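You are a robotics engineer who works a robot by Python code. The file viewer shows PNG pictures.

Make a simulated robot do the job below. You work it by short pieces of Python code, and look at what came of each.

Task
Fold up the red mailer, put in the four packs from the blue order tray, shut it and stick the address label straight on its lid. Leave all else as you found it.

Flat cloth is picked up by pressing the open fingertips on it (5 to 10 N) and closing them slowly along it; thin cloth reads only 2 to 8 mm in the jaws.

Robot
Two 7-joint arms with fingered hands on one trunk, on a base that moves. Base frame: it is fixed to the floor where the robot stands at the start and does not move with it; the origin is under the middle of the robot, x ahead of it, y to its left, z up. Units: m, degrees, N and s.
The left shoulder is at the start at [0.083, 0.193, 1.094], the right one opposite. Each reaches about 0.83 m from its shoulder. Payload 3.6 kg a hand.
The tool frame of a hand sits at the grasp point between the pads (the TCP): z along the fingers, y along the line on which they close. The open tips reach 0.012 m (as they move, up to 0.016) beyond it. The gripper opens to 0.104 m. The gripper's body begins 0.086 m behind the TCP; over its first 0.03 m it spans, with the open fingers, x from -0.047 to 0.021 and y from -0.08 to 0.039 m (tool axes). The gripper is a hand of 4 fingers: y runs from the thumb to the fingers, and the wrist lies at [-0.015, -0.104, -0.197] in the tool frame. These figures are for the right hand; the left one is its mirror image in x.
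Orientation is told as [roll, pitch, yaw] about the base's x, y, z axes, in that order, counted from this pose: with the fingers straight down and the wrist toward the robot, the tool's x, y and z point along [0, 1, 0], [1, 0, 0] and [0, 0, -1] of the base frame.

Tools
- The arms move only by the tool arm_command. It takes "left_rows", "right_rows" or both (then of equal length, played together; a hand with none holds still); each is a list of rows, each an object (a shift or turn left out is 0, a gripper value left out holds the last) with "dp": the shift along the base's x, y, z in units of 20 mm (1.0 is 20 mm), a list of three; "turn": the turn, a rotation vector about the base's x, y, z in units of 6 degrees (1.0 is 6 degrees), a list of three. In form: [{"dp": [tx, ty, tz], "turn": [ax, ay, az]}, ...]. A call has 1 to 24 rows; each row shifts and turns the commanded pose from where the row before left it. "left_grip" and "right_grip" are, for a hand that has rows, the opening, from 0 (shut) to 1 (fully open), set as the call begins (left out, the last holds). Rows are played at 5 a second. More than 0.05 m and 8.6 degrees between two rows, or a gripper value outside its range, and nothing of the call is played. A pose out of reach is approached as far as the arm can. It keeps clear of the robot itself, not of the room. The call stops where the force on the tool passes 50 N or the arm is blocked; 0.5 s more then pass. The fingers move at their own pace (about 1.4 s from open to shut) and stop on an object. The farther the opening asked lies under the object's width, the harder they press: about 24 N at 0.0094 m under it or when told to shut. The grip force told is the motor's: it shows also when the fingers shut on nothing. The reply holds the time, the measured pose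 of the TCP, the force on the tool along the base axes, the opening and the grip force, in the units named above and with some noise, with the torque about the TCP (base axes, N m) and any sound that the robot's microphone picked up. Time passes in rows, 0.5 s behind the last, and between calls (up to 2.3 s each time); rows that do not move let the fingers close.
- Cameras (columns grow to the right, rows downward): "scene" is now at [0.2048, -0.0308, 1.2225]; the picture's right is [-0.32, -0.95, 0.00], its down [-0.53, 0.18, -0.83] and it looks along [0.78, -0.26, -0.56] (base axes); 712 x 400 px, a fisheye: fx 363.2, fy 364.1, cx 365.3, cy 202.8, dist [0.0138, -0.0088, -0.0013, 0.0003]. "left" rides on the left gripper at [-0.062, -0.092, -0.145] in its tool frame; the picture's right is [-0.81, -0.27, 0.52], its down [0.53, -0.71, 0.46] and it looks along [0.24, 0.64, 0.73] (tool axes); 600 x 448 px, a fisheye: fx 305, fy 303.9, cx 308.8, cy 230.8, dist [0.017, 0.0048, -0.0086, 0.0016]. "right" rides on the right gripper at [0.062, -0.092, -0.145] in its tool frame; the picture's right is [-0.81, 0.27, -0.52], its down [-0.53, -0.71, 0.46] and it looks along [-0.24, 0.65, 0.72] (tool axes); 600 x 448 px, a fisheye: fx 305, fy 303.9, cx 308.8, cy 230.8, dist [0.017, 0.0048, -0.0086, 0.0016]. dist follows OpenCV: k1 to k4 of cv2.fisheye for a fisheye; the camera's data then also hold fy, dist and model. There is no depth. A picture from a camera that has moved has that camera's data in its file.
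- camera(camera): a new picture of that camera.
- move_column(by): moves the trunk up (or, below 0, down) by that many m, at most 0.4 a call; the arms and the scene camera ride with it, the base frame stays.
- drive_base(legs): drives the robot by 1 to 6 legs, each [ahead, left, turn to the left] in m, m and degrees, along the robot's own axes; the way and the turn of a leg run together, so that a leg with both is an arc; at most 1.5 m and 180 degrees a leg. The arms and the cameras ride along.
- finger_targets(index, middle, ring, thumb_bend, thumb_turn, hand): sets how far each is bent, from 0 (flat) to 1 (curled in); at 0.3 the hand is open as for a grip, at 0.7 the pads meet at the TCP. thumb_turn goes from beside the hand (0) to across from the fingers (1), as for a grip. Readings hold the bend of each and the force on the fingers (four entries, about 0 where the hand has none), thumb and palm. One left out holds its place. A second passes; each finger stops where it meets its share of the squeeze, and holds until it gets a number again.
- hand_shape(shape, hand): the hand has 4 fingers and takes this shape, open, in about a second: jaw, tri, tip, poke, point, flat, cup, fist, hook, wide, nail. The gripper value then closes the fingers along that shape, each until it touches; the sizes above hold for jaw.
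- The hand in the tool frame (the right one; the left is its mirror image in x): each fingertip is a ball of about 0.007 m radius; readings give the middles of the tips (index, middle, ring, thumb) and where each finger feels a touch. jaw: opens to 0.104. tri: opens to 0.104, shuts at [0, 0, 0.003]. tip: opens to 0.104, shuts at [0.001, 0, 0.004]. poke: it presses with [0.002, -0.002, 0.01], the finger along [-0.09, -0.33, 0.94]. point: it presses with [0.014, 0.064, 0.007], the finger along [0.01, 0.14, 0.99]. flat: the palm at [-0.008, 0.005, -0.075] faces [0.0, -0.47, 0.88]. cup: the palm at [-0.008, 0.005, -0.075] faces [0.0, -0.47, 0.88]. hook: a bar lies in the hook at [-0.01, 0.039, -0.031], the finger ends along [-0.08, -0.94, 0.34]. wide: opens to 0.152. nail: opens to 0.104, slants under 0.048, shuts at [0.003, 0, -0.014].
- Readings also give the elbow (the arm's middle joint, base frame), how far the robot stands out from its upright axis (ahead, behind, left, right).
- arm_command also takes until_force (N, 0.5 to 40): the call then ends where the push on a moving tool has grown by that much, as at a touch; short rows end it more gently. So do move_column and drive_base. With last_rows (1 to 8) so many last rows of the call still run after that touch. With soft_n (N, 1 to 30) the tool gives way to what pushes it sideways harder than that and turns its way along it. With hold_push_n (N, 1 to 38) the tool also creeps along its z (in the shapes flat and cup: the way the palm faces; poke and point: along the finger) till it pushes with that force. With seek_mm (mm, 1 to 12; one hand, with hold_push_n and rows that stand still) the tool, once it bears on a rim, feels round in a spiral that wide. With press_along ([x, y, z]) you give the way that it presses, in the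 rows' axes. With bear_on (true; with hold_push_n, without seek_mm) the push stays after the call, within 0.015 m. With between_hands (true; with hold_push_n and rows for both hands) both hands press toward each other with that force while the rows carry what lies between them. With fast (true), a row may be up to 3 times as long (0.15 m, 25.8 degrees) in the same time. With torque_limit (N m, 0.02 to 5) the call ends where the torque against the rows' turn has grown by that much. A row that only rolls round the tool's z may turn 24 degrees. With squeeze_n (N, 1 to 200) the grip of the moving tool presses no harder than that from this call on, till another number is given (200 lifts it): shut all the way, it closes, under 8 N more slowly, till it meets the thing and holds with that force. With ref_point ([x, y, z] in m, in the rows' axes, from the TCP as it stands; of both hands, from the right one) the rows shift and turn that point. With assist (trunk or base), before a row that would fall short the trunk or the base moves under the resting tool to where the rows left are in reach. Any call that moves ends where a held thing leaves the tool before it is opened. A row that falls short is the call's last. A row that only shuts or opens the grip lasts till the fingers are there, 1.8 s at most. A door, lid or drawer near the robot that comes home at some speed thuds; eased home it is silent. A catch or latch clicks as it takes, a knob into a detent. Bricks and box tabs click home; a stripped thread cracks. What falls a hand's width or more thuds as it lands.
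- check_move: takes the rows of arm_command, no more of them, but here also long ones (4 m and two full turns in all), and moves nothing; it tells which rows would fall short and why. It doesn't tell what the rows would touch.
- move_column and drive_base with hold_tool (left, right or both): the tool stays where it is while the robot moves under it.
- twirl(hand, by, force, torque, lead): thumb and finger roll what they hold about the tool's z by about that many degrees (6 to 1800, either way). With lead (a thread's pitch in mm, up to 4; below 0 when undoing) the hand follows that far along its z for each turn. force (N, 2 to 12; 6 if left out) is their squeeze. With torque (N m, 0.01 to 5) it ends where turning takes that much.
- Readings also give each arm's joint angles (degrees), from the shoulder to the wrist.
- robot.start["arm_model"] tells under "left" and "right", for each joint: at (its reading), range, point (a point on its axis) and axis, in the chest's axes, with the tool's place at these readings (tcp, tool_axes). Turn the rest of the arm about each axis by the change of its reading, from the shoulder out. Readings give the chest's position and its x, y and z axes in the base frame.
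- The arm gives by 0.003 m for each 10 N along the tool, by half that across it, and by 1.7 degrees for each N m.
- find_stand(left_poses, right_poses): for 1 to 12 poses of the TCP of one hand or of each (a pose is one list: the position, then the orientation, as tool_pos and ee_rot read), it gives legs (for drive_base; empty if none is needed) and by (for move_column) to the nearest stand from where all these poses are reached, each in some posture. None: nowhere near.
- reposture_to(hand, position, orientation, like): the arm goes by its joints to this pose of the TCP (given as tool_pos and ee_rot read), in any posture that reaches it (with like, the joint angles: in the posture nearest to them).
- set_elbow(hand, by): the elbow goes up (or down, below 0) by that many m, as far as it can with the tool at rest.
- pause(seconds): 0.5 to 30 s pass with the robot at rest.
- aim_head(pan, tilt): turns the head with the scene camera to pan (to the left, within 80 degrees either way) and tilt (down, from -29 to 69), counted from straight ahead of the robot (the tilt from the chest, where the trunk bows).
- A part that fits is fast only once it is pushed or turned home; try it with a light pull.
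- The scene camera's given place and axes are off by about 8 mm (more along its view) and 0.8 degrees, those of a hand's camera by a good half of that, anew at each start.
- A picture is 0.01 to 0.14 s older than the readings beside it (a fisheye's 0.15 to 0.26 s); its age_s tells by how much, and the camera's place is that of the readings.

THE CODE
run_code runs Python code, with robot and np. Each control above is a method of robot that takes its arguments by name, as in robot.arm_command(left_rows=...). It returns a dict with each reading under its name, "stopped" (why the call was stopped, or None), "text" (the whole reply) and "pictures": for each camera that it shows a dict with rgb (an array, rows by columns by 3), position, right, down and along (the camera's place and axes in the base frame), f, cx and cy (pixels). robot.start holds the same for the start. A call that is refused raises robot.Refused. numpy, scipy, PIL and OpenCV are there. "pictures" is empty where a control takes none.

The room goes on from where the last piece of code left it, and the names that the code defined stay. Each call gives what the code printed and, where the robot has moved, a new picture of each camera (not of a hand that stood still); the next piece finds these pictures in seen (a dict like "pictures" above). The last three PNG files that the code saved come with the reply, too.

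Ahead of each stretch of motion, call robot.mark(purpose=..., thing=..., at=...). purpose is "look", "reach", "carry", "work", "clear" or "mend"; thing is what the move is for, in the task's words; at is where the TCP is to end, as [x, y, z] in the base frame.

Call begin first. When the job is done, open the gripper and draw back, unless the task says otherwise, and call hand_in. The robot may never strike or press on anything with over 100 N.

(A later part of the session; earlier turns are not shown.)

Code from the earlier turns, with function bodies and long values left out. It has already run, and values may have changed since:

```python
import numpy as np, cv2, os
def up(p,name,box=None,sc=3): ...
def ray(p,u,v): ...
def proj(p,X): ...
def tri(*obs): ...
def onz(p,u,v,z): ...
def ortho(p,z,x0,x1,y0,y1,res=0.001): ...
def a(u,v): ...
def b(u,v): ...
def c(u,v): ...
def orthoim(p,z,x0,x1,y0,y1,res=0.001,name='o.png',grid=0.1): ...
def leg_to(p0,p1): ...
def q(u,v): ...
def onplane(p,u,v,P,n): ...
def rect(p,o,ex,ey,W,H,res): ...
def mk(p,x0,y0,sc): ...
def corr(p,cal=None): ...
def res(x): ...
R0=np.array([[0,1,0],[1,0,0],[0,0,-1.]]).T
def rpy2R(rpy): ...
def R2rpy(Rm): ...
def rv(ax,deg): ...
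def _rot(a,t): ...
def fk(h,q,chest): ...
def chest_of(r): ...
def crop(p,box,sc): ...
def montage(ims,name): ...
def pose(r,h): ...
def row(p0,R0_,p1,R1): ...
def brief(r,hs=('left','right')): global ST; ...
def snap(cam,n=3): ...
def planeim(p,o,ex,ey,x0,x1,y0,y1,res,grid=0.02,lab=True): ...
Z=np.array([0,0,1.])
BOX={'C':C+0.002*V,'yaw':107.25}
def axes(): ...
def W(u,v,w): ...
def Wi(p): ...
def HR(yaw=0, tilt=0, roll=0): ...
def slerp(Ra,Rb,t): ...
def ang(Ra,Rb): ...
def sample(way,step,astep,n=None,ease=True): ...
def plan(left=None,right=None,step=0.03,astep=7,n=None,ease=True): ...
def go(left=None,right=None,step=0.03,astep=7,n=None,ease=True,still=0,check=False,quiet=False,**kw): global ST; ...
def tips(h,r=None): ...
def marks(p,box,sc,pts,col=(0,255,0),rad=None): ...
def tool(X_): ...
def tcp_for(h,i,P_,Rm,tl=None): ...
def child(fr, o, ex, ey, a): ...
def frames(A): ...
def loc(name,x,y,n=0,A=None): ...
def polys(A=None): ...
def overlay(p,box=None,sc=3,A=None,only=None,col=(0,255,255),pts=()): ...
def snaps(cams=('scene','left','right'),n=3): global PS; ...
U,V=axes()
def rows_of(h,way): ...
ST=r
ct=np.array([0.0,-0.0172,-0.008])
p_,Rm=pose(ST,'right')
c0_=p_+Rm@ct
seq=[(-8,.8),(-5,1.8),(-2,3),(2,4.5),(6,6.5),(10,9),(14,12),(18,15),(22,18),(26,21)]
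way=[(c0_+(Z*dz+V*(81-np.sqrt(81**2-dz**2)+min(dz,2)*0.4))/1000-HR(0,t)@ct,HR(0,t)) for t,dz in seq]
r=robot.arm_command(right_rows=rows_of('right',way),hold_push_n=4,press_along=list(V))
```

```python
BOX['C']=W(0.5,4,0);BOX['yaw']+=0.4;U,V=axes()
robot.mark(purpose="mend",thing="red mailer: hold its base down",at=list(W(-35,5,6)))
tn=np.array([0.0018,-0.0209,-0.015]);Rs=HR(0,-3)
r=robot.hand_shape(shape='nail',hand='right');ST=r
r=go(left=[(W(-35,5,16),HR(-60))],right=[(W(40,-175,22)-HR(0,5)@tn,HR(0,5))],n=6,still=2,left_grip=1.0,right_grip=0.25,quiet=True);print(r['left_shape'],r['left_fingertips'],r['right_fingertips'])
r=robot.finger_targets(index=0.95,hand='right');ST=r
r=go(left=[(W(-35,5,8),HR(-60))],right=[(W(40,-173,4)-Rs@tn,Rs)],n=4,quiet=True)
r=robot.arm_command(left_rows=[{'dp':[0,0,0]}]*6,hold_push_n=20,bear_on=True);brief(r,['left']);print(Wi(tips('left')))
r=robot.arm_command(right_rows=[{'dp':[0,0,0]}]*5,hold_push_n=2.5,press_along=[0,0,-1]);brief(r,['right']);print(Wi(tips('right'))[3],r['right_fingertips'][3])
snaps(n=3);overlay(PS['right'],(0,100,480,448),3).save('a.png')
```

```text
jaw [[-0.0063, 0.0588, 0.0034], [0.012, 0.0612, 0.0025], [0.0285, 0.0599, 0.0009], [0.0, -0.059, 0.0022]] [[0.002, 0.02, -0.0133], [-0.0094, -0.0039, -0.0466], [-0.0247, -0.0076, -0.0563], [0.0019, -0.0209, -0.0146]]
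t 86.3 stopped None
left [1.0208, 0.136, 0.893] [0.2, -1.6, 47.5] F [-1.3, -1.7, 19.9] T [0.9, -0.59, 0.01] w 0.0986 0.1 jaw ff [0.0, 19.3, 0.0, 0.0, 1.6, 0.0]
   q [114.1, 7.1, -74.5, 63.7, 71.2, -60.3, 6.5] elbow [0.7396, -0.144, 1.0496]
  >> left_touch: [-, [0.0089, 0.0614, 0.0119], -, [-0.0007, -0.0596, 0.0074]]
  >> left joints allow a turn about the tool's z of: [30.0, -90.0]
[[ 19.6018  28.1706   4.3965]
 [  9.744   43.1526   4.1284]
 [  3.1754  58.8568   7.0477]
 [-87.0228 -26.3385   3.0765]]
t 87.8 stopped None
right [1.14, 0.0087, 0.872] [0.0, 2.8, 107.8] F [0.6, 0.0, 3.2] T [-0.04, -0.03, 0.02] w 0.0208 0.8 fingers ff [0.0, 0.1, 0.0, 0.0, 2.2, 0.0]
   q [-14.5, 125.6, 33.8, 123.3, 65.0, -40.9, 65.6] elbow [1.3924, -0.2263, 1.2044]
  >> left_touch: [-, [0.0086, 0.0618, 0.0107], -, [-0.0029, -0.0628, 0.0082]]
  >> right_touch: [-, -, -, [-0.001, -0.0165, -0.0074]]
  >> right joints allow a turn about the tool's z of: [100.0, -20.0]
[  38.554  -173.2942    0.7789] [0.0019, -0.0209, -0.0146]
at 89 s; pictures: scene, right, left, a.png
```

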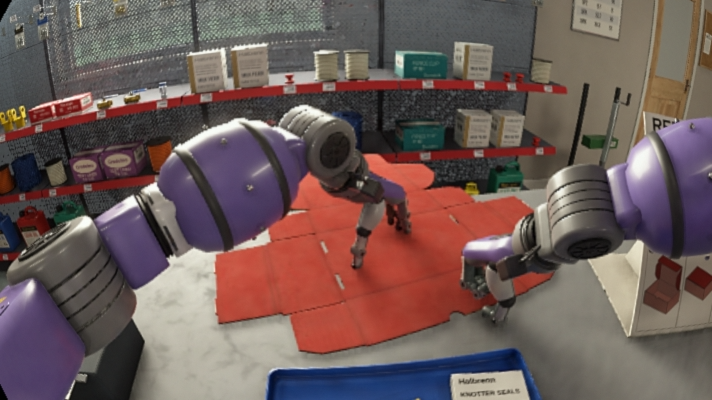

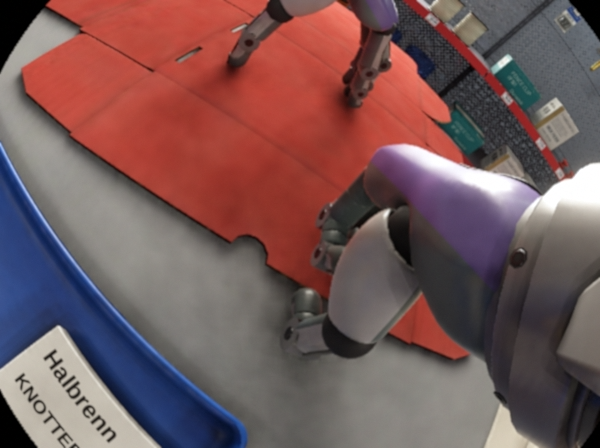

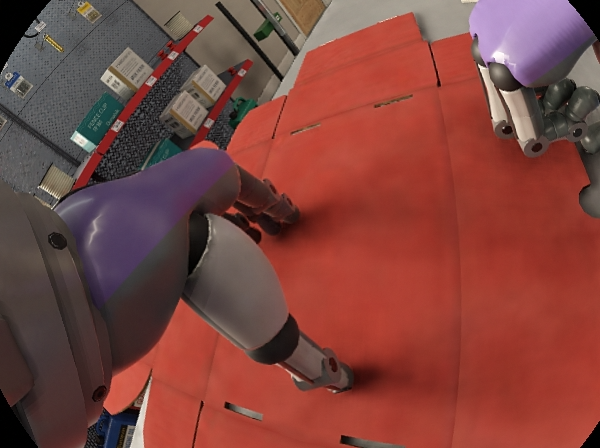

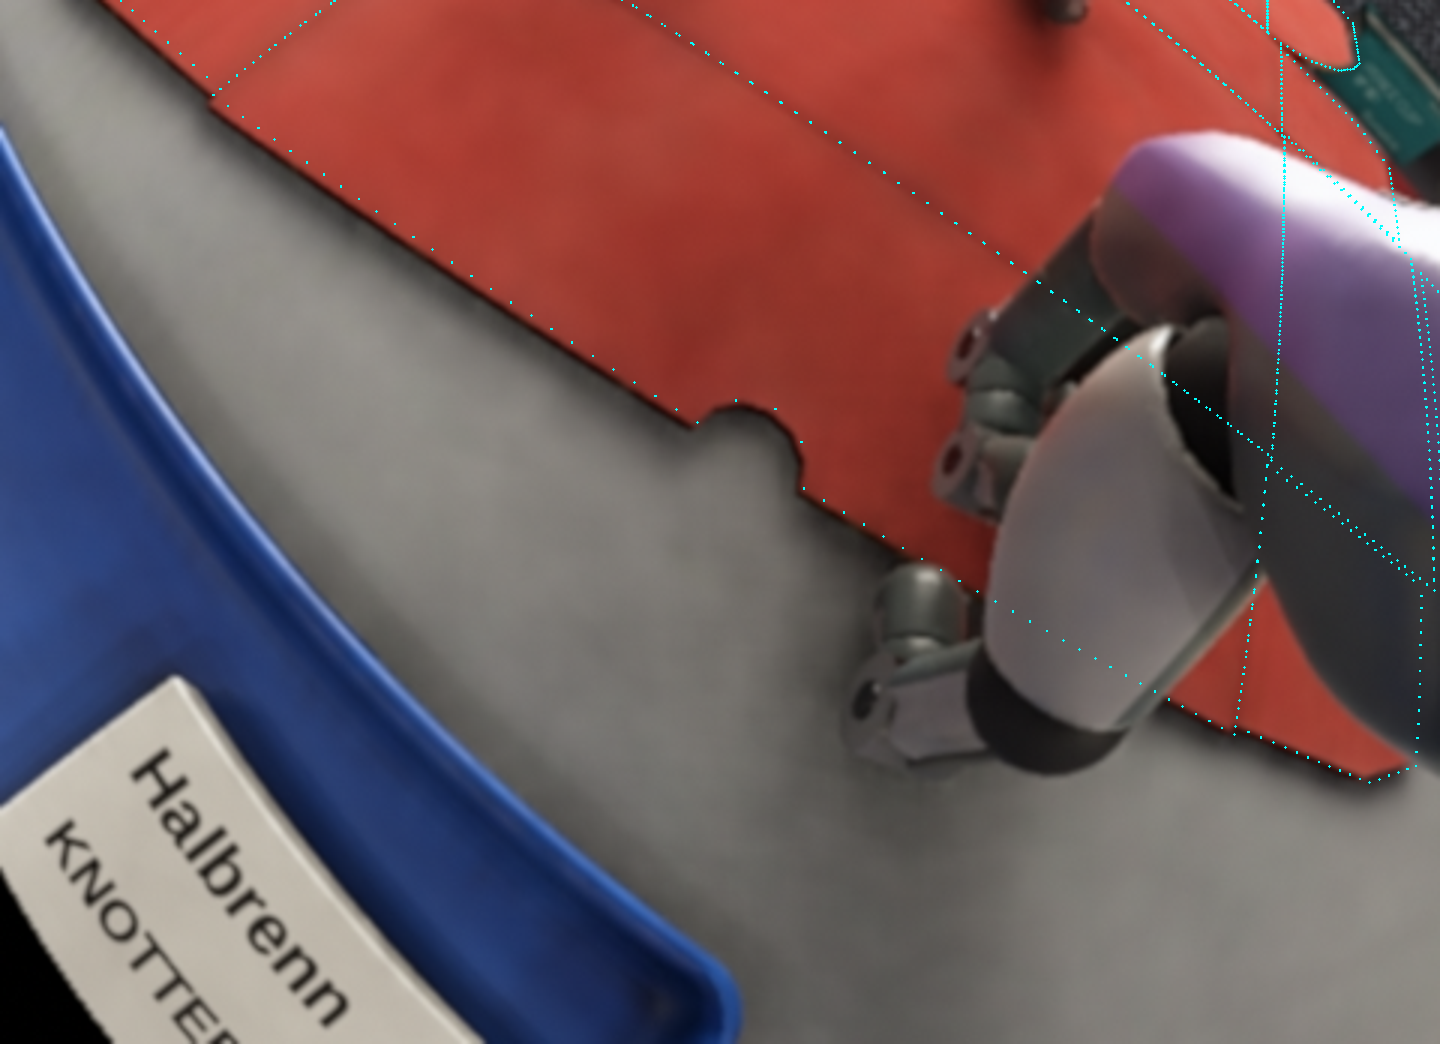

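```python
robot.mark(purpose="work",thing="red mailer: front wall",at=list(pose(ST,'right')[0]+0.008*V))
r=robot.arm_command(right_rows=[{'dp':list(V*0.0035/0.02)}]*3,hold_push_n=2.5,press_along=[0,0,-1],until_force=9);brief(r);print(Wi(tips('right'))[3],r['right_fingertips'][3],r['right_bend'])
snaps(n=4)
overlay(PS['right'],(150,200,400,380),5).save('a.png');crop(PS['left'],(520,100,600,220),9).save('b.png')
```

```text
t 90.3 stopped stopped in row 3 (right hand): the force on the tool changed by as much as was asked; the commanded pose now lies on the row's line, as far along as the tool got
left [1.0189, 0.1362, 0.8937] [0.1, -1.2, 47.5] F [-2.1, -2.6, 21.1] T [0.66, -0.39, -0.02] w 0.0935 0.0 jaw ff [0.1, 16.7, 0.1, 0.0, 4.0, 0.0]
   q [114.2, 7.0, -74.5, 63.5, 71.3, -60.7, 6.4] elbow [0.7432, -0.143, 1.0479]
right [1.1399, 0.0156, 0.8721] [0.1, 2.9, 107.7] F [0.5, -3.1, 4.0] T [-0.01, 0.01, 0.02] w 0.0211 3.3 fingers ff [0.0, 0.0, 0.0, 0.0, 6.1, 0.0]
   q [-15.1, 126.7, 34.1, 121.7, 66.1, -40.2, 65.1] elbow [1.3897, -0.2221, 1.2065]
  >> left_touch: [-, [0.0085, 0.0623, 0.0101], -, [-0.004, -0.0619, 0.0075]]
  >> right_touch: [-, -, -, [0.0005, -0.0158, -0.0081]]
  >> right joints allow a turn about the tool's z of: [90.0, -10.0]
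  >> stopped in row 3 (right hand): the force on the tool changed by as much as was asked; the commanded pose now lies on the row's line, as far along as the tool got
[  40.143  -167.2171    1.7474] [0.0023, -0.0215, -0.0154] [0.95, 0.93, 0.95, 0.5, 1.0]
at 92 s; pictures: scene, right, a.png, b.png
```

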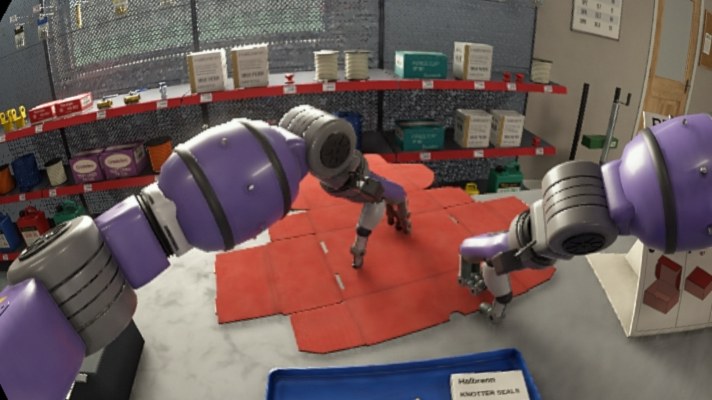

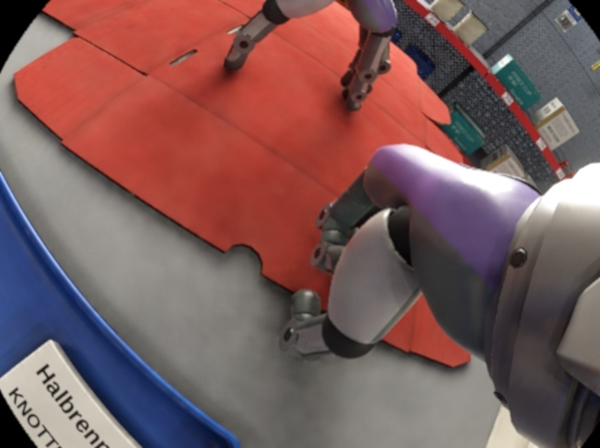

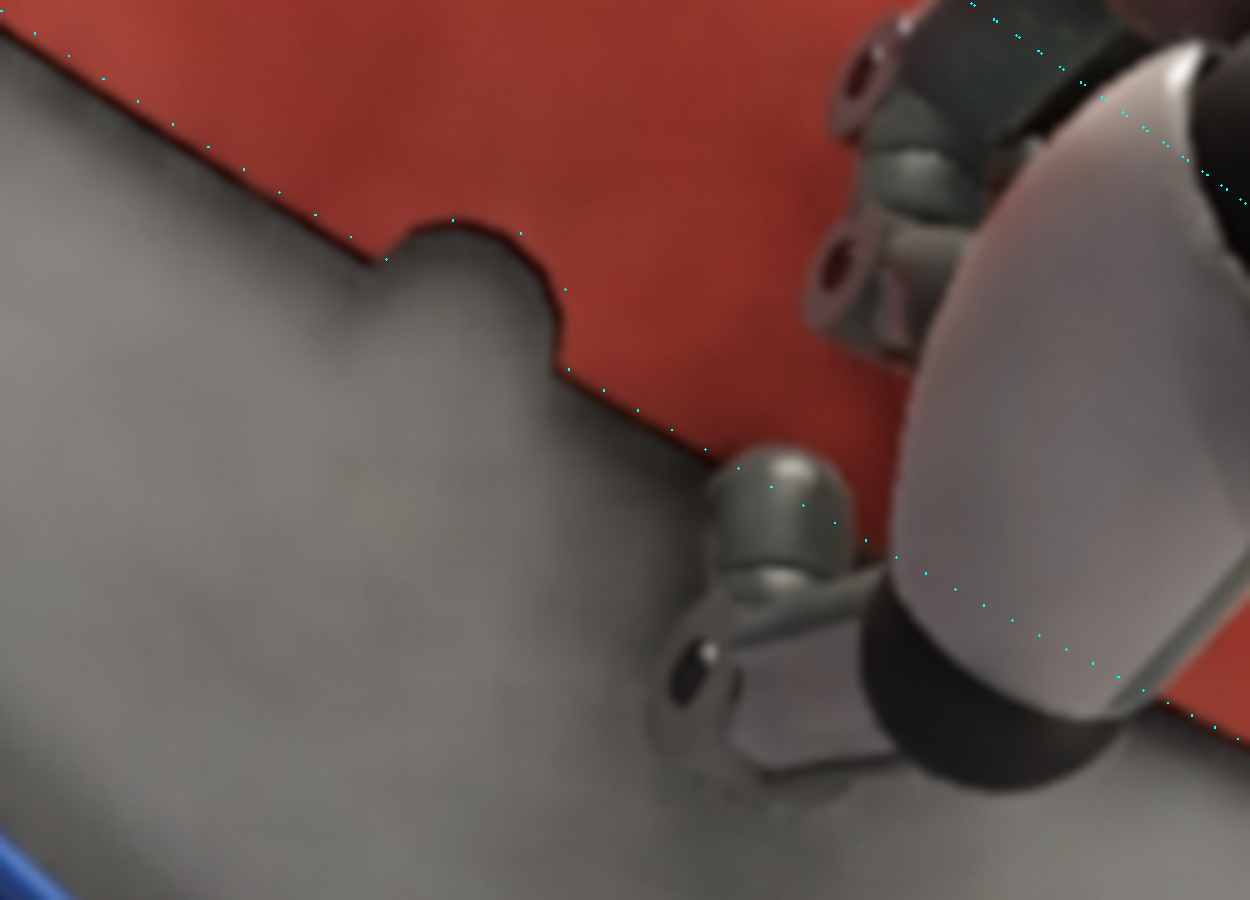

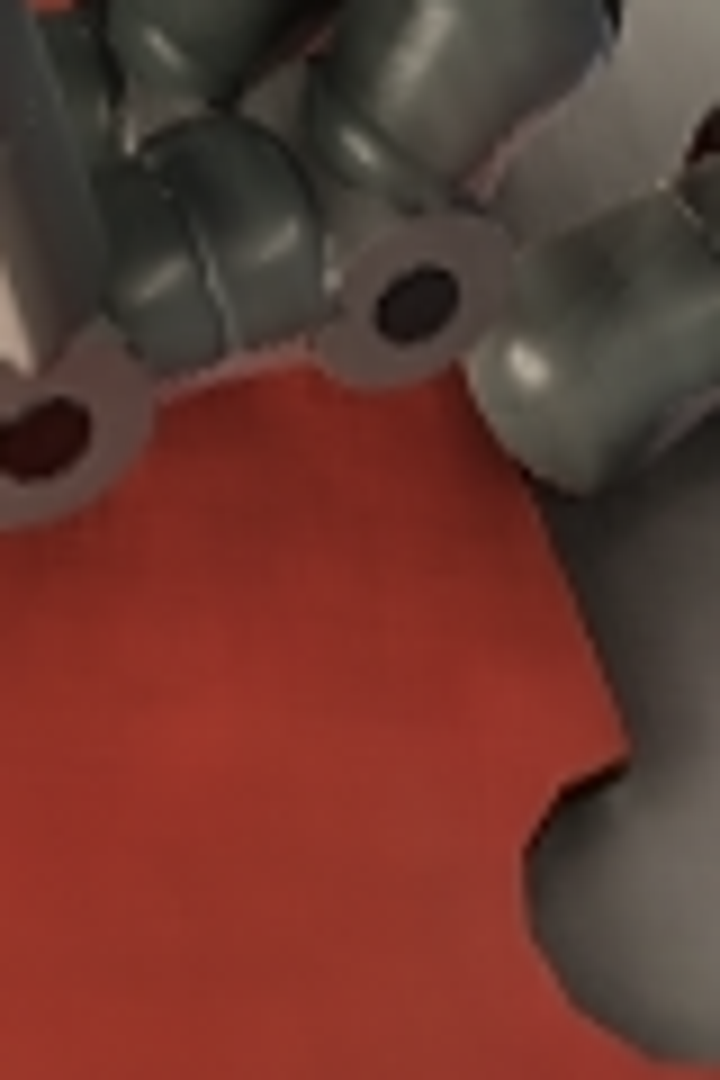

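```python
ct=np.array([0.0,-0.0158,-0.0081]);p_,Rm=pose(ST,'right');c0_=p_+Rm@ct;print(Wi(c0_))
ths=[.9,1.9,3.3,5,7.5,10.5,14,18,23,28,34,40,46,52,58,64,70]
way=[]
for i,t in enumerate(ths):
    rr=81-min(i+1,3)*0.5-max(0,t-45)*0.15;Rk=HR(0,-3+min(t,25)*0.6)
    way.append((c0_+(V*(81-rr*np.cos(np.radians(t)))+Z*rr*np.sin(np.radians(t)))/1000-Rk@ct,Rk))
robot.mark(purpose="work",thing="red mailer: front wall",at=list(way[-1][0]))
r=robot.arm_command(right_rows=rows_of('right',way),hold_push_n=4.5,press_along=list(V*np.cos(.35)-Z*np.sin(.35)));brief(r);print(Wi(tips('right'))[3],r['right_fingertips'][3],Wi(way[-1][0]),Wi(pose(r,'right')[0]))
```

```text
[  42.4256 -161.8919   -5.8357]
t 95.7 stopped None
left [1.0189, 0.137, 0.8922] [0.3, -1.5, 47.8] F [-2.5, -1.3, 20.3] T [0.68, -0.46, 0.15] w 0.0952 0.0 jaw ff [0.0, 17.2, 0.1, 0.0, 3.4, 0.0]
   q [114.2, 6.9, -74.5, 63.5, 71.2, -60.6, 6.7] elbow [0.7432, -0.143, 1.0479]
right [1.1188, 0.0795, 0.943] [0.0, -11.7, 107.7] F [-0.1, 0.3, -0.3] T [-0.01, 0.04, 0.03] w 0.021 0.1 fingers ff [0.0, 0.1, 0.1, 0.1, 0.0, 0.0]
   q [-13.5, 127.6, 39.7, 117.3, 56.9, -37.4, 71.6] elbow [1.3829, -0.2216, 1.2162]
  >> left_touch: [-, [0.0092, 0.0618, 0.0109], -, [-0.0032, -0.0613, 0.0084]]
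  >> right joints allow a turn about the tool's z of: [100.0, -20.0]
[  39.1863 -102.617    65.528 ] [0.0025, -0.021, -0.0139] [ 42.4256 -89.6611  60.7081] [ 41.6659 -79.2324  56.1753]
at 96 s; pictures: scene, right
```

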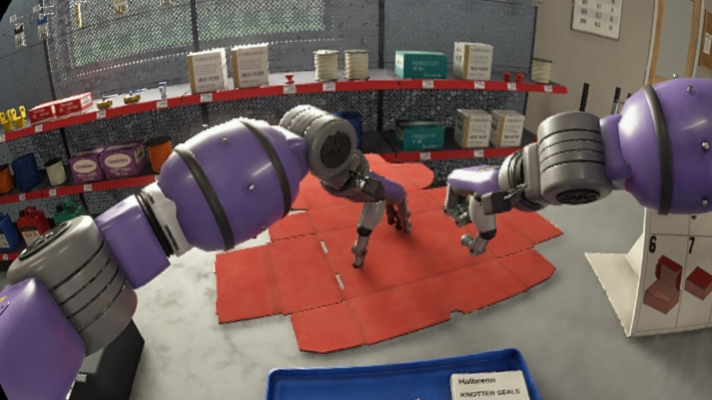

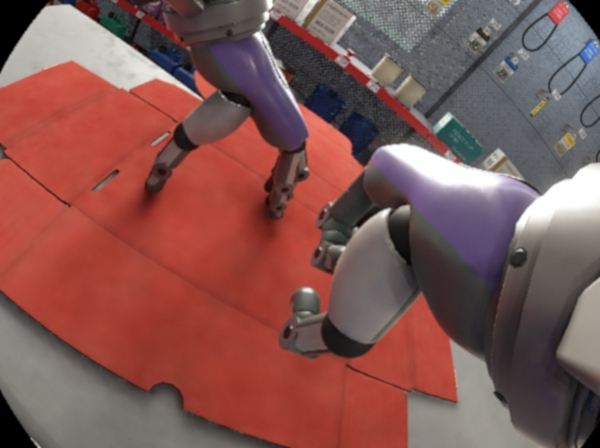

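```python
bx=np.array(ST['robot x, y, heading']);hd=np.radians(bx[2]);Af=np.array([np.cos(hd),np.sin(hd),0]);Lf=np.array([-Af[1],Af[0],0])
p0,Rr=pose(ST,'right')
for z in(0.88,0.80):
  for d in(0.2,0.15,0.12,0.09,0.06,0.03,0.0):
    Rt=rv(Z,bx[2]+110)@rv([0,1,0],-50)@R0
    mid=np.r_[bx[:2],z]+0.3*Af;t=np.r_[bx[:2],z]+d*Af
    txt=robot.check_move(right_rows=[row(p0,Rr,mid,Rt),row(mid,Rt,t,Rt)])['text'].split('\n')[0]
    print(z,d,txt[:230])
```

```text
0.88 0.2 every row is in reach
0.88 0.15 right hand would fall short: row 2 (row 2: joint 4 at its end (1 is at the shoulder); short by 0.022 m and 0.0 degrees; the last pose is in reach with the trunk moved by 0.05 m; with assist the robot looks for a place from which t
0.88 0.12 right hand would fall short: row 2 (row 2: joint 4 at its end (1 is at the shoulder); short by 0.052 m and 0.0 degrees; the last pose is in reach with the trunk moved by 0.05 m; with assist the robot looks for a place from which t
0.88 0.09 right hand would fall short: row 2 (row 2: joint 4 at its end (1 is at the shoulder); short by 0.081 m and 0.0 degrees; the last pose is in reach with the trunk moved by 0.1 m; with assist the robot looks for a place from which th
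0.88 0.06 right hand would fall short: row 2 (row 2: joint 4 at its end (1 is at the shoulder); short by 0.11 m and 0.0 degrees; the last pose is in reach with the trunk moved by 0.1 m; with assist the robot looks for a place from which the
0.88 0.03 right hand would fall short: row 2 (row 2: joint 4 at its end (1 is at the shoulder); short by 0.142 m and 0.0 degrees; the last pose is in reach with the trunk moved by 0.15 m; with assist the robot looks for a place from which t
0.88 0.0 right hand would fall short: row 2 (row 2: joint 4 at its end (1 is at the shoulder); short by 0.171 m and 0.0 degrees; no clear posture reaches the last pose from here; it does with the base -0.071 m ahead and 0.071 to the left a
0.8 0.2 every row is in reach
0.8 0.15 every row is in reach
0.8 0.12 every row is in reach
0.8 0.09 every row is in reach
0.8 0.06 right hand would fall short: row 2 (row 2: joint 1, 2 at its end (1 is at the shoulder); short by 0.018 m and 0.0 degrees; another posture of the arm reaches the last pose; with assist the robot looks for a place from which the ro
0.8 0.03 right hand would fall short: row 2 (row 2: joint 1, 2 at its end (1 is at the shoulder); short by 0.047 m and 0.0 degrees; another posture of the arm reaches the last pose; with assist the robot looks for a place from which the ro
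0.8 0.0 right hand would fall short: row 2 (row 2: joint 1, 2 at its end (1 is at the shoulder); short by 0.077 m and 0.0 degrees; the last pose is in reach with the trunk moved by 0.1 m; with assist the robot looks for a place from which
at 99 s; pictures: scene
```

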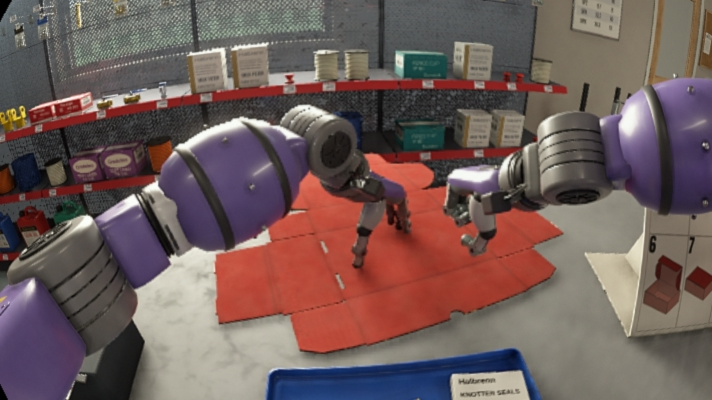

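```python
for z in(0.885,):
  for d in(0.14,0.11,0.09,0.07,0.05,0.03,0.01,-0.02):
    R1=rv(Z,bx[2]+80)@rv([0,1,0],-40)@R0
    Rt=rv(Z,bx[2]+150)@rv([0,1,0],-40)@R0
    mid=np.r_[bx[:2],z]+0.3*Af+0.05*Lf;t=np.r_[bx[:2],z]+d*Af+0.03*Lf
    txt=robot.check_move(right_rows=[row(p0,Rr,mid,R1),row(mid,R1,t,Rt)])['text'].split('\n')[0]
    print(z,d,txt[:330])
```

```text
0.885 0.14 right hand would fall short: row 1, 2 (row 1: joint 4 at its end (1 is at the shoulder); short by 0.146 m and 28.0 degrees; another posture of the arm reaches the last pose; with assist the robot looks for a place from which the rows are in reach)
0.885 0.11 right hand would fall short: row 1, 2 (row 1: joint 4 at its end (1 is at the shoulder); short by 0.146 m and 28.0 degrees; another posture of the arm reaches the last pose; with assist the robot looks for a place from which the rows are in reach)
0.885 0.09 right hand would fall short: row 1, 2 (row 1: joint 4 at its end (1 is at the shoulder); short by 0.146 m and 28.0 degrees; another posture of the arm reaches the last pose; with assist the robot looks for a place from which the rows are in reach)
0.885 0.07 right hand would fall short: row 1, 2 (row 1: joint 4 at its end (1 is at the shoulder); short by 0.146 m and 28.0 degrees; another posture of the arm reaches the last pose; with assist the robot looks for a place from which the rows are in reach)
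0.885 0.05 right hand would fall short: row 1, 2 (row 1: joint 4 at its end (1 is at the shoulder); short by 0.146 m and 28.0 degrees; the last pose is in reach with the trunk moved by 0.05 m; with assist the robot looks for a place from which the rows are in reach)
0.885 0.03 right hand would fall short: row 1, 2 (row 1: joint 4 at its end (1 is at the shoulder); short by 0.146 m and 28.0 degrees; the last pose is in reach with the trunk moved by 0.1 m; with assist the robot looks for a place from which the rows are in reach)
0.885 0.01 right hand would fall short: row 1, 2 (row 1: joint 4 at its end (1 is at the shoulder); short by 0.146 m and 28.0 degrees; no clear posture reaches the last pose from here; it does with the base -0.1 m ahead and 0.0 to the left; with assist the robot looks for a place from which the rows are in reach)
0.885 -0.02 right hand would fall short: row 1, 2 (row 1: joint 4 at its end (1 is at the shoulder); short by 0.146 m and 28.0 degrees; no clear posture reaches the last pose from here; it does with the base -0.1 m ahead and 0.0 to the left; with assist the robot looks for a place from which the rows are in reach)
at 101 s; pictures: scene
```

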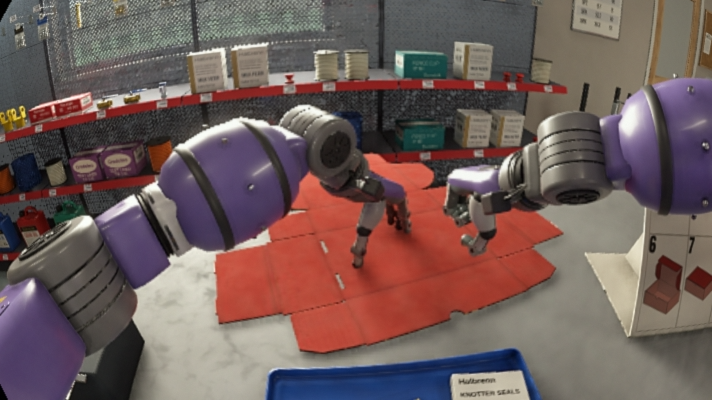

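```python
print(BOX)
pL,RL=pose(ST,'left');dlt=np.array([0.94,0.135,0])-np.r_[BOX['C'][:2],0]
robot.mark(purpose="carry",thing="red mailer",at=list(pL+dlt))
rows=[{'dp':[0,0,0.0025/0.02]},{'dp':[0,0,0]}]+[{'dp':list(dlt*w/0.02)} for w in np.array([.3,.7,1,1,1,1,1,1,1,.7,.3])/9]
r=robot.arm_command(left_rows=rows,hold_push_n=6,press_along=[0,0,-1]);brief(r,['left'])
BOX['C']=BOX['C']+dlt
snaps(n=3);overlay(PS['scene'],(100,120,560,380),3).save('a.png');overlay(PS['right'],(0,0,480,448),2).save('b.png');overlay(PS['left'],(200,0,600,448),2).save('c.png')
```

```text
{'C': array([1.0551, 0.1424, 0.8868]), 'yaw': 107.65}
t 104.4 stopped None
left [0.9052, 0.1286, 0.8939] [-0.1, 0.0, 47.2] F [2.7, -0.1, 6.1] T [0.29, -0.2, -0.14] w 0.0991 0.1 jaw ff [0.1, 6.0, 0.0, 0.0, 0.0, 0.1]
   q [111.3, 22.8, -69.5, 73.5, 76.0, -64.8, -1.9] elbow [0.6586, -0.1712, 1.039]
  >> left_touch: [-, [0.0106, 0.0621, 0.0105], -, -]
  >> left joints allow a turn about the tool's z of: [40.0, -120.0]
at 104 s; pictures: scene, left, a.png, b.png, c.png
```

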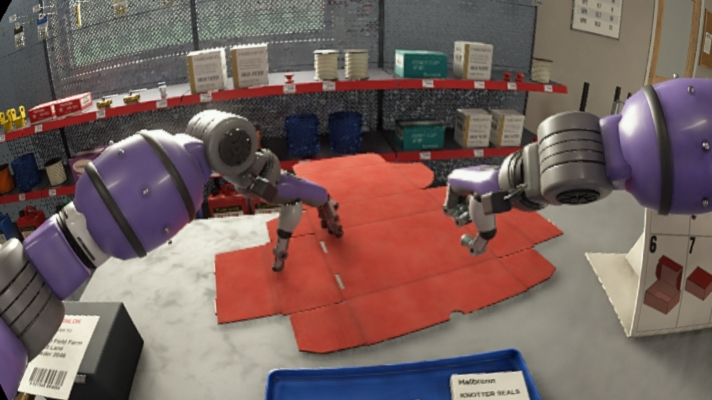

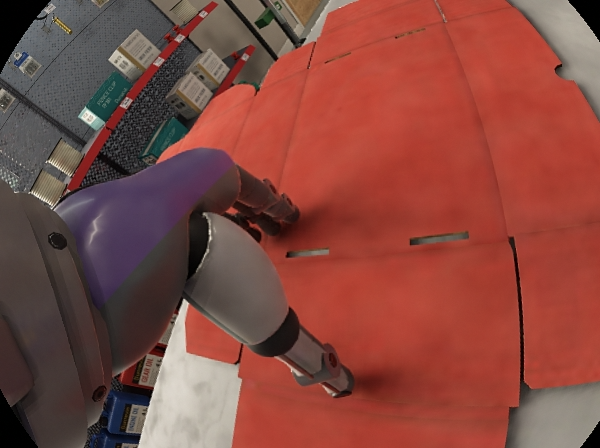

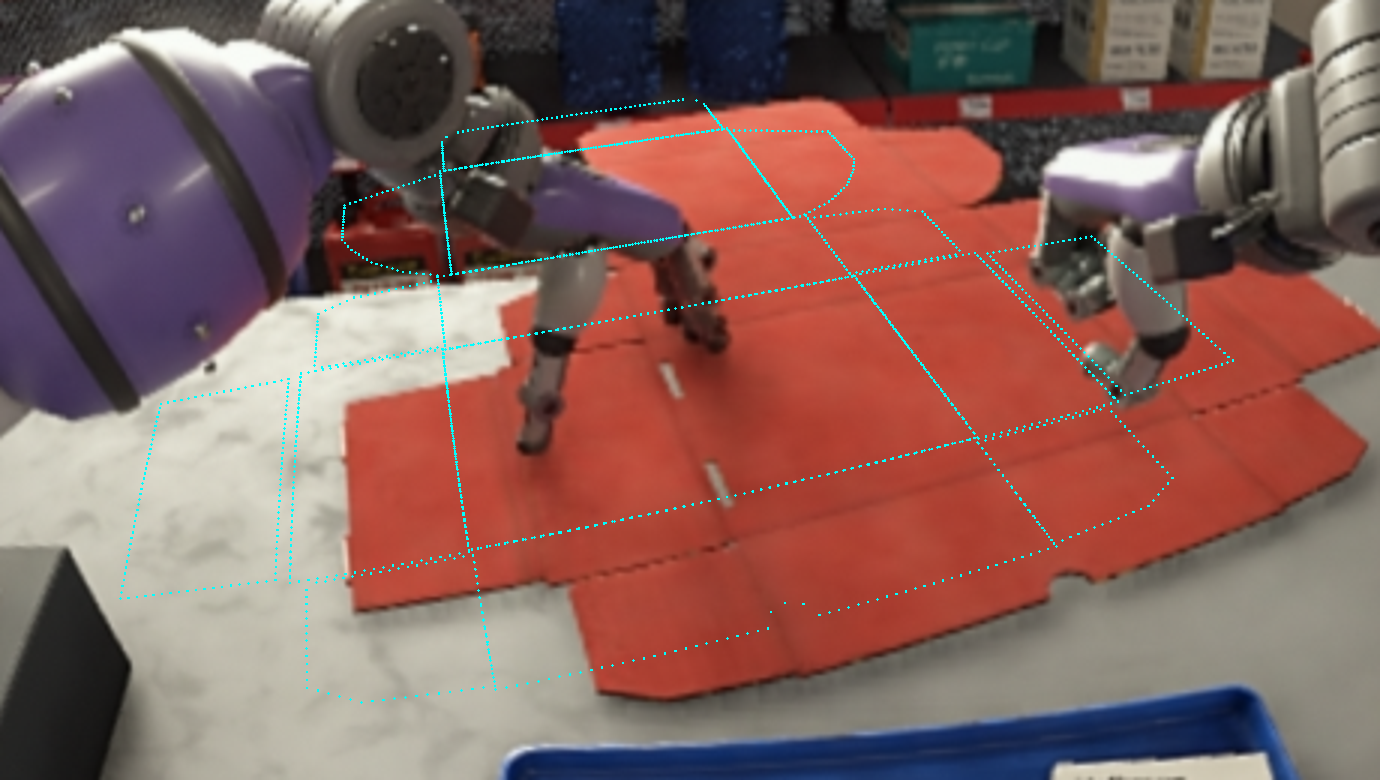

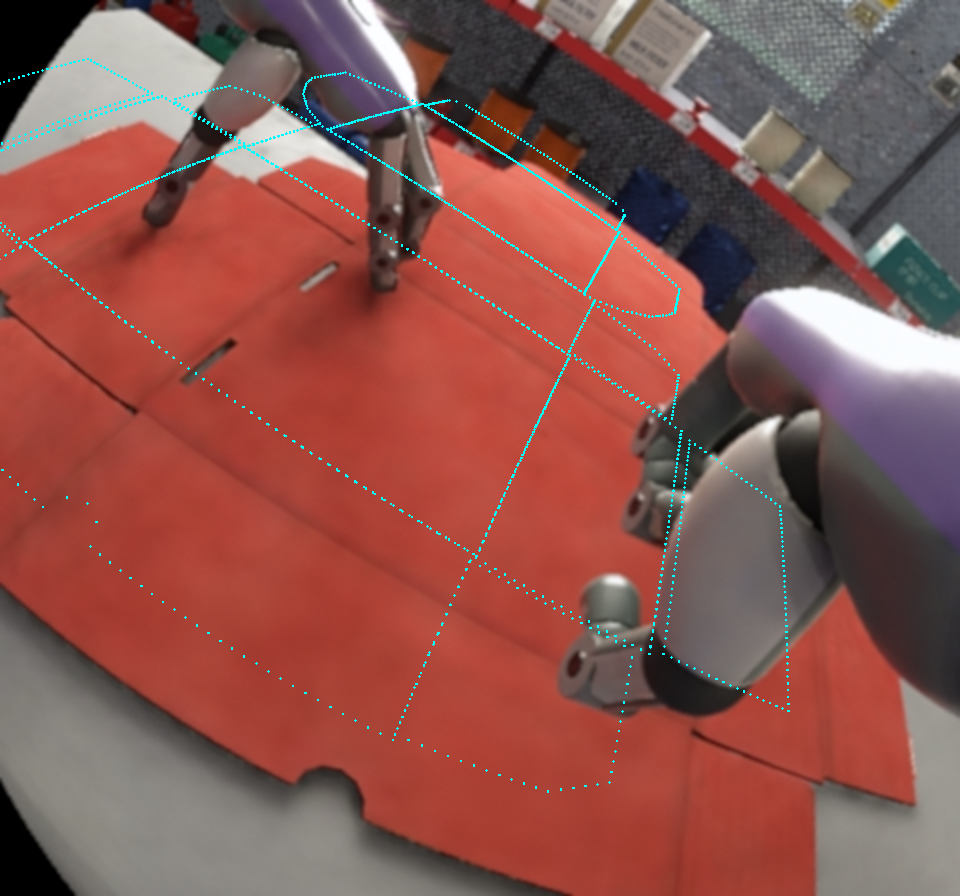

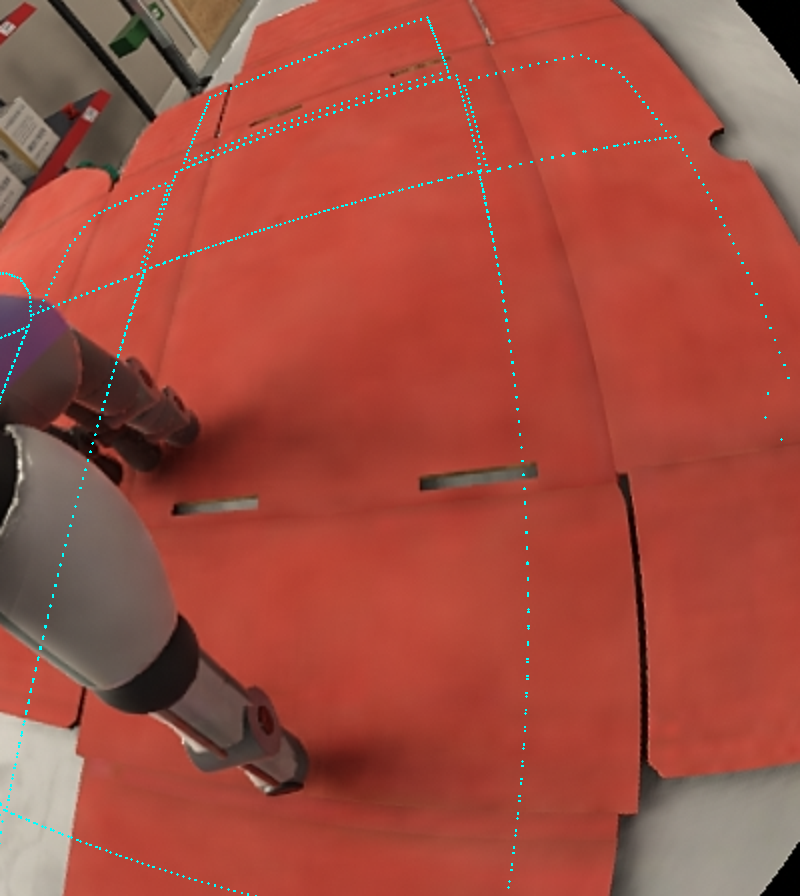

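```python
BOX['C']=BOX['C']-dlt;U,V=axes()
robot.mark(purpose="mend",thing="red mailer",at=list(W(50,-40,20)))
r=robot.hand_shape(shape='flat',hand='right');ST=r;print(r['right_fingertips'],r['right_bend'])
Rh=HR(10,-12);tl=np.array(r['right_fingertips'][1])
# left hand rises and swings toward where it will enter under the front wall
Rl=HR(-15,25)
r=go(left=[(W(-150,20,50),HR(-55)),(W(-190,-80,90),Rl)],right=[(W(45,20,45)-HR(8,-5)@tl,HR(8,-5)),(W(40,50,14)-Rh@tl,Rh)],step=0.025)
print(r['right_fingertips']);print(Wi(tips('right')))
```

```text
[[0.0117, 0.092, -0.021], [-0.01, 0.1006, -0.012], [-0.0334, 0.0945, -0.0201], [0.0445, 0.054, -0.0461]] [0.04, 0.05, 0.03, 0.73, 0.2]
t 107.9 stopped None
left [0.8957, 0.0074, 0.9724] [-0.8, -23.9, 93.1] F [0.0, -0.6, -0.6] T [0.01, 0.01, 0.0] w 0.0991 0.0 jaw ff [0.0, 0.1, 0.0, 0.0, 0.0, 0.1]
   q [111.1, 33.3, -73.5, 131.2, 26.7, -99.1, 79.7] elbow [0.6088, -0.1983, 1.0433]
right [1.1165, 0.108, 0.9085] [0.1, 12.0, 117.5] F [0.7, 0.0, 1.1] T [0.01, 0.0, 0.0] w 0.0 0.2 flat ff [0.1, 0.1, 0.1, 0.0, 0.1, 0.0]
   q [-26.5, 140.8, 48.4, 87.6, 107.4, -47.4, 18.1] elbow [1.3255, -0.1643, 1.2047]
  >> left joints allow a turn about the tool's z of: [250.0, -80.0]
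  >> right joints allow a turn about the tool's z of: [60.0, -60.0]
[[0.0123, 0.0967, -0.0247], [-0.0109, 0.1055, -0.0195], [-0.0336, 0.0978, -0.0235], [0.0412, 0.0564, -0.0467]]
[[18.979  44.7833 25.7515]
 [40.5419 56.1578 18.7959]
 [64.0617 53.4329 24.2707]
 [-3.4979  5.5246 55.6989]]
at 108 s; pictures: scene, right, left
```

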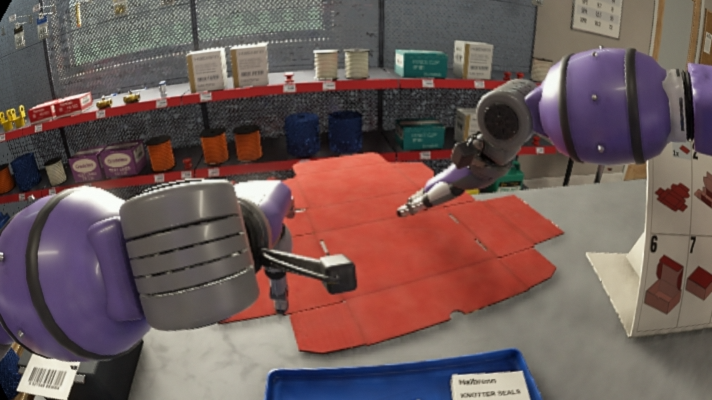

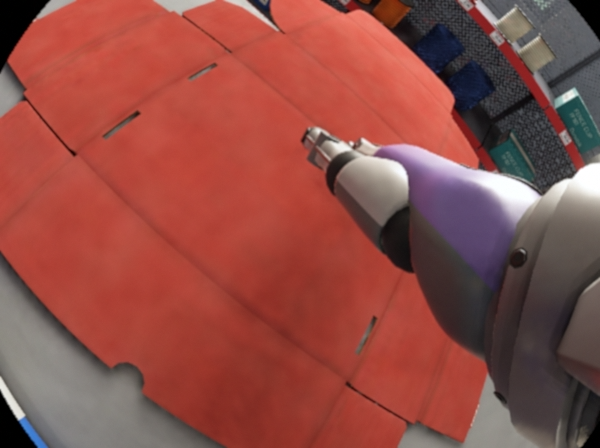

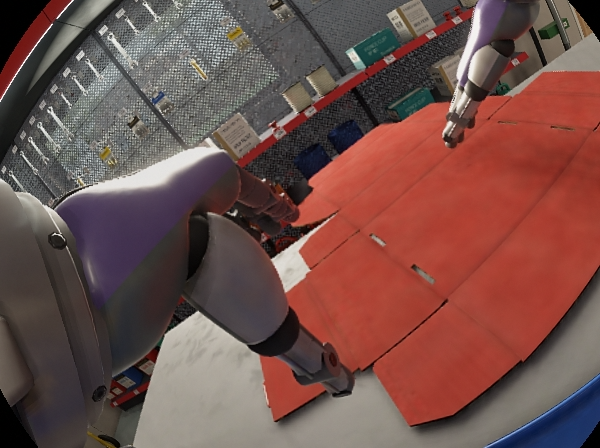

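```python
pR,RR=pose(ST,'right')
robot.mark(purpose="carry",thing="red mailer",at=list(pR+dlt-0.018*Z))
r=go(right=[(pR-0.024*Z,RR)],step=0.004,ease=False,until_force=2.5);print(Wi(tips('right')),r['right_fingertips'])
rows=[{'dp':[0,0,0]}]*2+[{'dp':list(dlt*w/0.02)} for w in np.array([.3,.7,1,1,1,1,1,1,1,.7,.3])/9]
r=robot.arm_command(right_rows=rows,hold_push_n=5,press_along=[0,0,-1]);brief(r,['right']);print(r['right_fingertips'])
BOX['C']=BOX['C']+dlt
snaps(n=3);overlay(PS['scene'],(100,120,560,380),3).save('a.png');overlay(PS['right'],(0,0,480,448),2).save('b.png');overlay(PS['left'],(200,0,600,448),2).save('c.png')
```

```text
t 109.8 stopped stopped in row 6 (right hand): the force on the tool changed by as much as was asked; the commanded pose now lies on the row's line, as far along as the tool got
right [1.1155, 0.1089, 0.8908] [0.0, 11.6, 117.6] F [0.4, -0.3, 3.1] T [0.25, 0.13, -0.05] w 0.0 0.1 flat ff [0.0, 2.1, 0.0, 0.0, 0.0, 0.0]
   q [-30.1, 139.6, 50.8, 88.1, 103.1, -46.7, 20.1] elbow [1.3276, -0.1612, 1.1916]
  >> right_touch: [-, [-0.0113, 0.1071, -0.0143], -, -]
  >> right joints allow a turn about the tool's z of: [60.0, -60.0]
  >> stopped in row 6 (right hand): the force on the tool changed by as much as was asked; the commanded pose now lies on the row's line, as far along as the tool got
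[[18.0948 45.851   8.7266]
 [39.637  57.3204  1.8633]
 [63.1599 54.6057  7.3299]
 [-4.3137  6.3315 38.3807]] [[0.0123, 0.0967, -0.0247], [-0.0109, 0.1055, -0.0195], [-0.0336, 0.0978, -0.0235], [0.0412, 0.0564, -0.0467]]
t 112.5 stopped None
right [1.0133, 0.1022, 0.8886] [-0.1, 11.1, 117.2] F [0.7, -0.2, 5.0] T [0.5, 0.2, -0.18] w 0.0 0.0 flat ff [0.0, 4.8, 0.0, 0.0, 0.1, 0.1]
   q [-45.2, 147.5, 74.2, 86.7, 85.4, -59.6, 36.0] elbow [1.2818, -0.1228, 1.1374]
  >> right_touch: [-, [-0.0111, 0.1091, -0.0152], -, -]
  >> right hand out of reach, approached as far as the arm can: row 12 (row 12: joint 2 at its end (1 is at the shoulder); short by 0.006 m and 0.0 degrees)
  >> right joints allow a turn about the tool's z of: [0.0, -20.0]
[[0.0123, 0.0967, -0.0247], [-0.011, 0.1084, -0.0207], [-0.0336, 0.0978, -0.0235], [0.0412, 0.0564, -0.0467]]
at 112 s; pictures: scene, right, a.png, b.png, c.png
```

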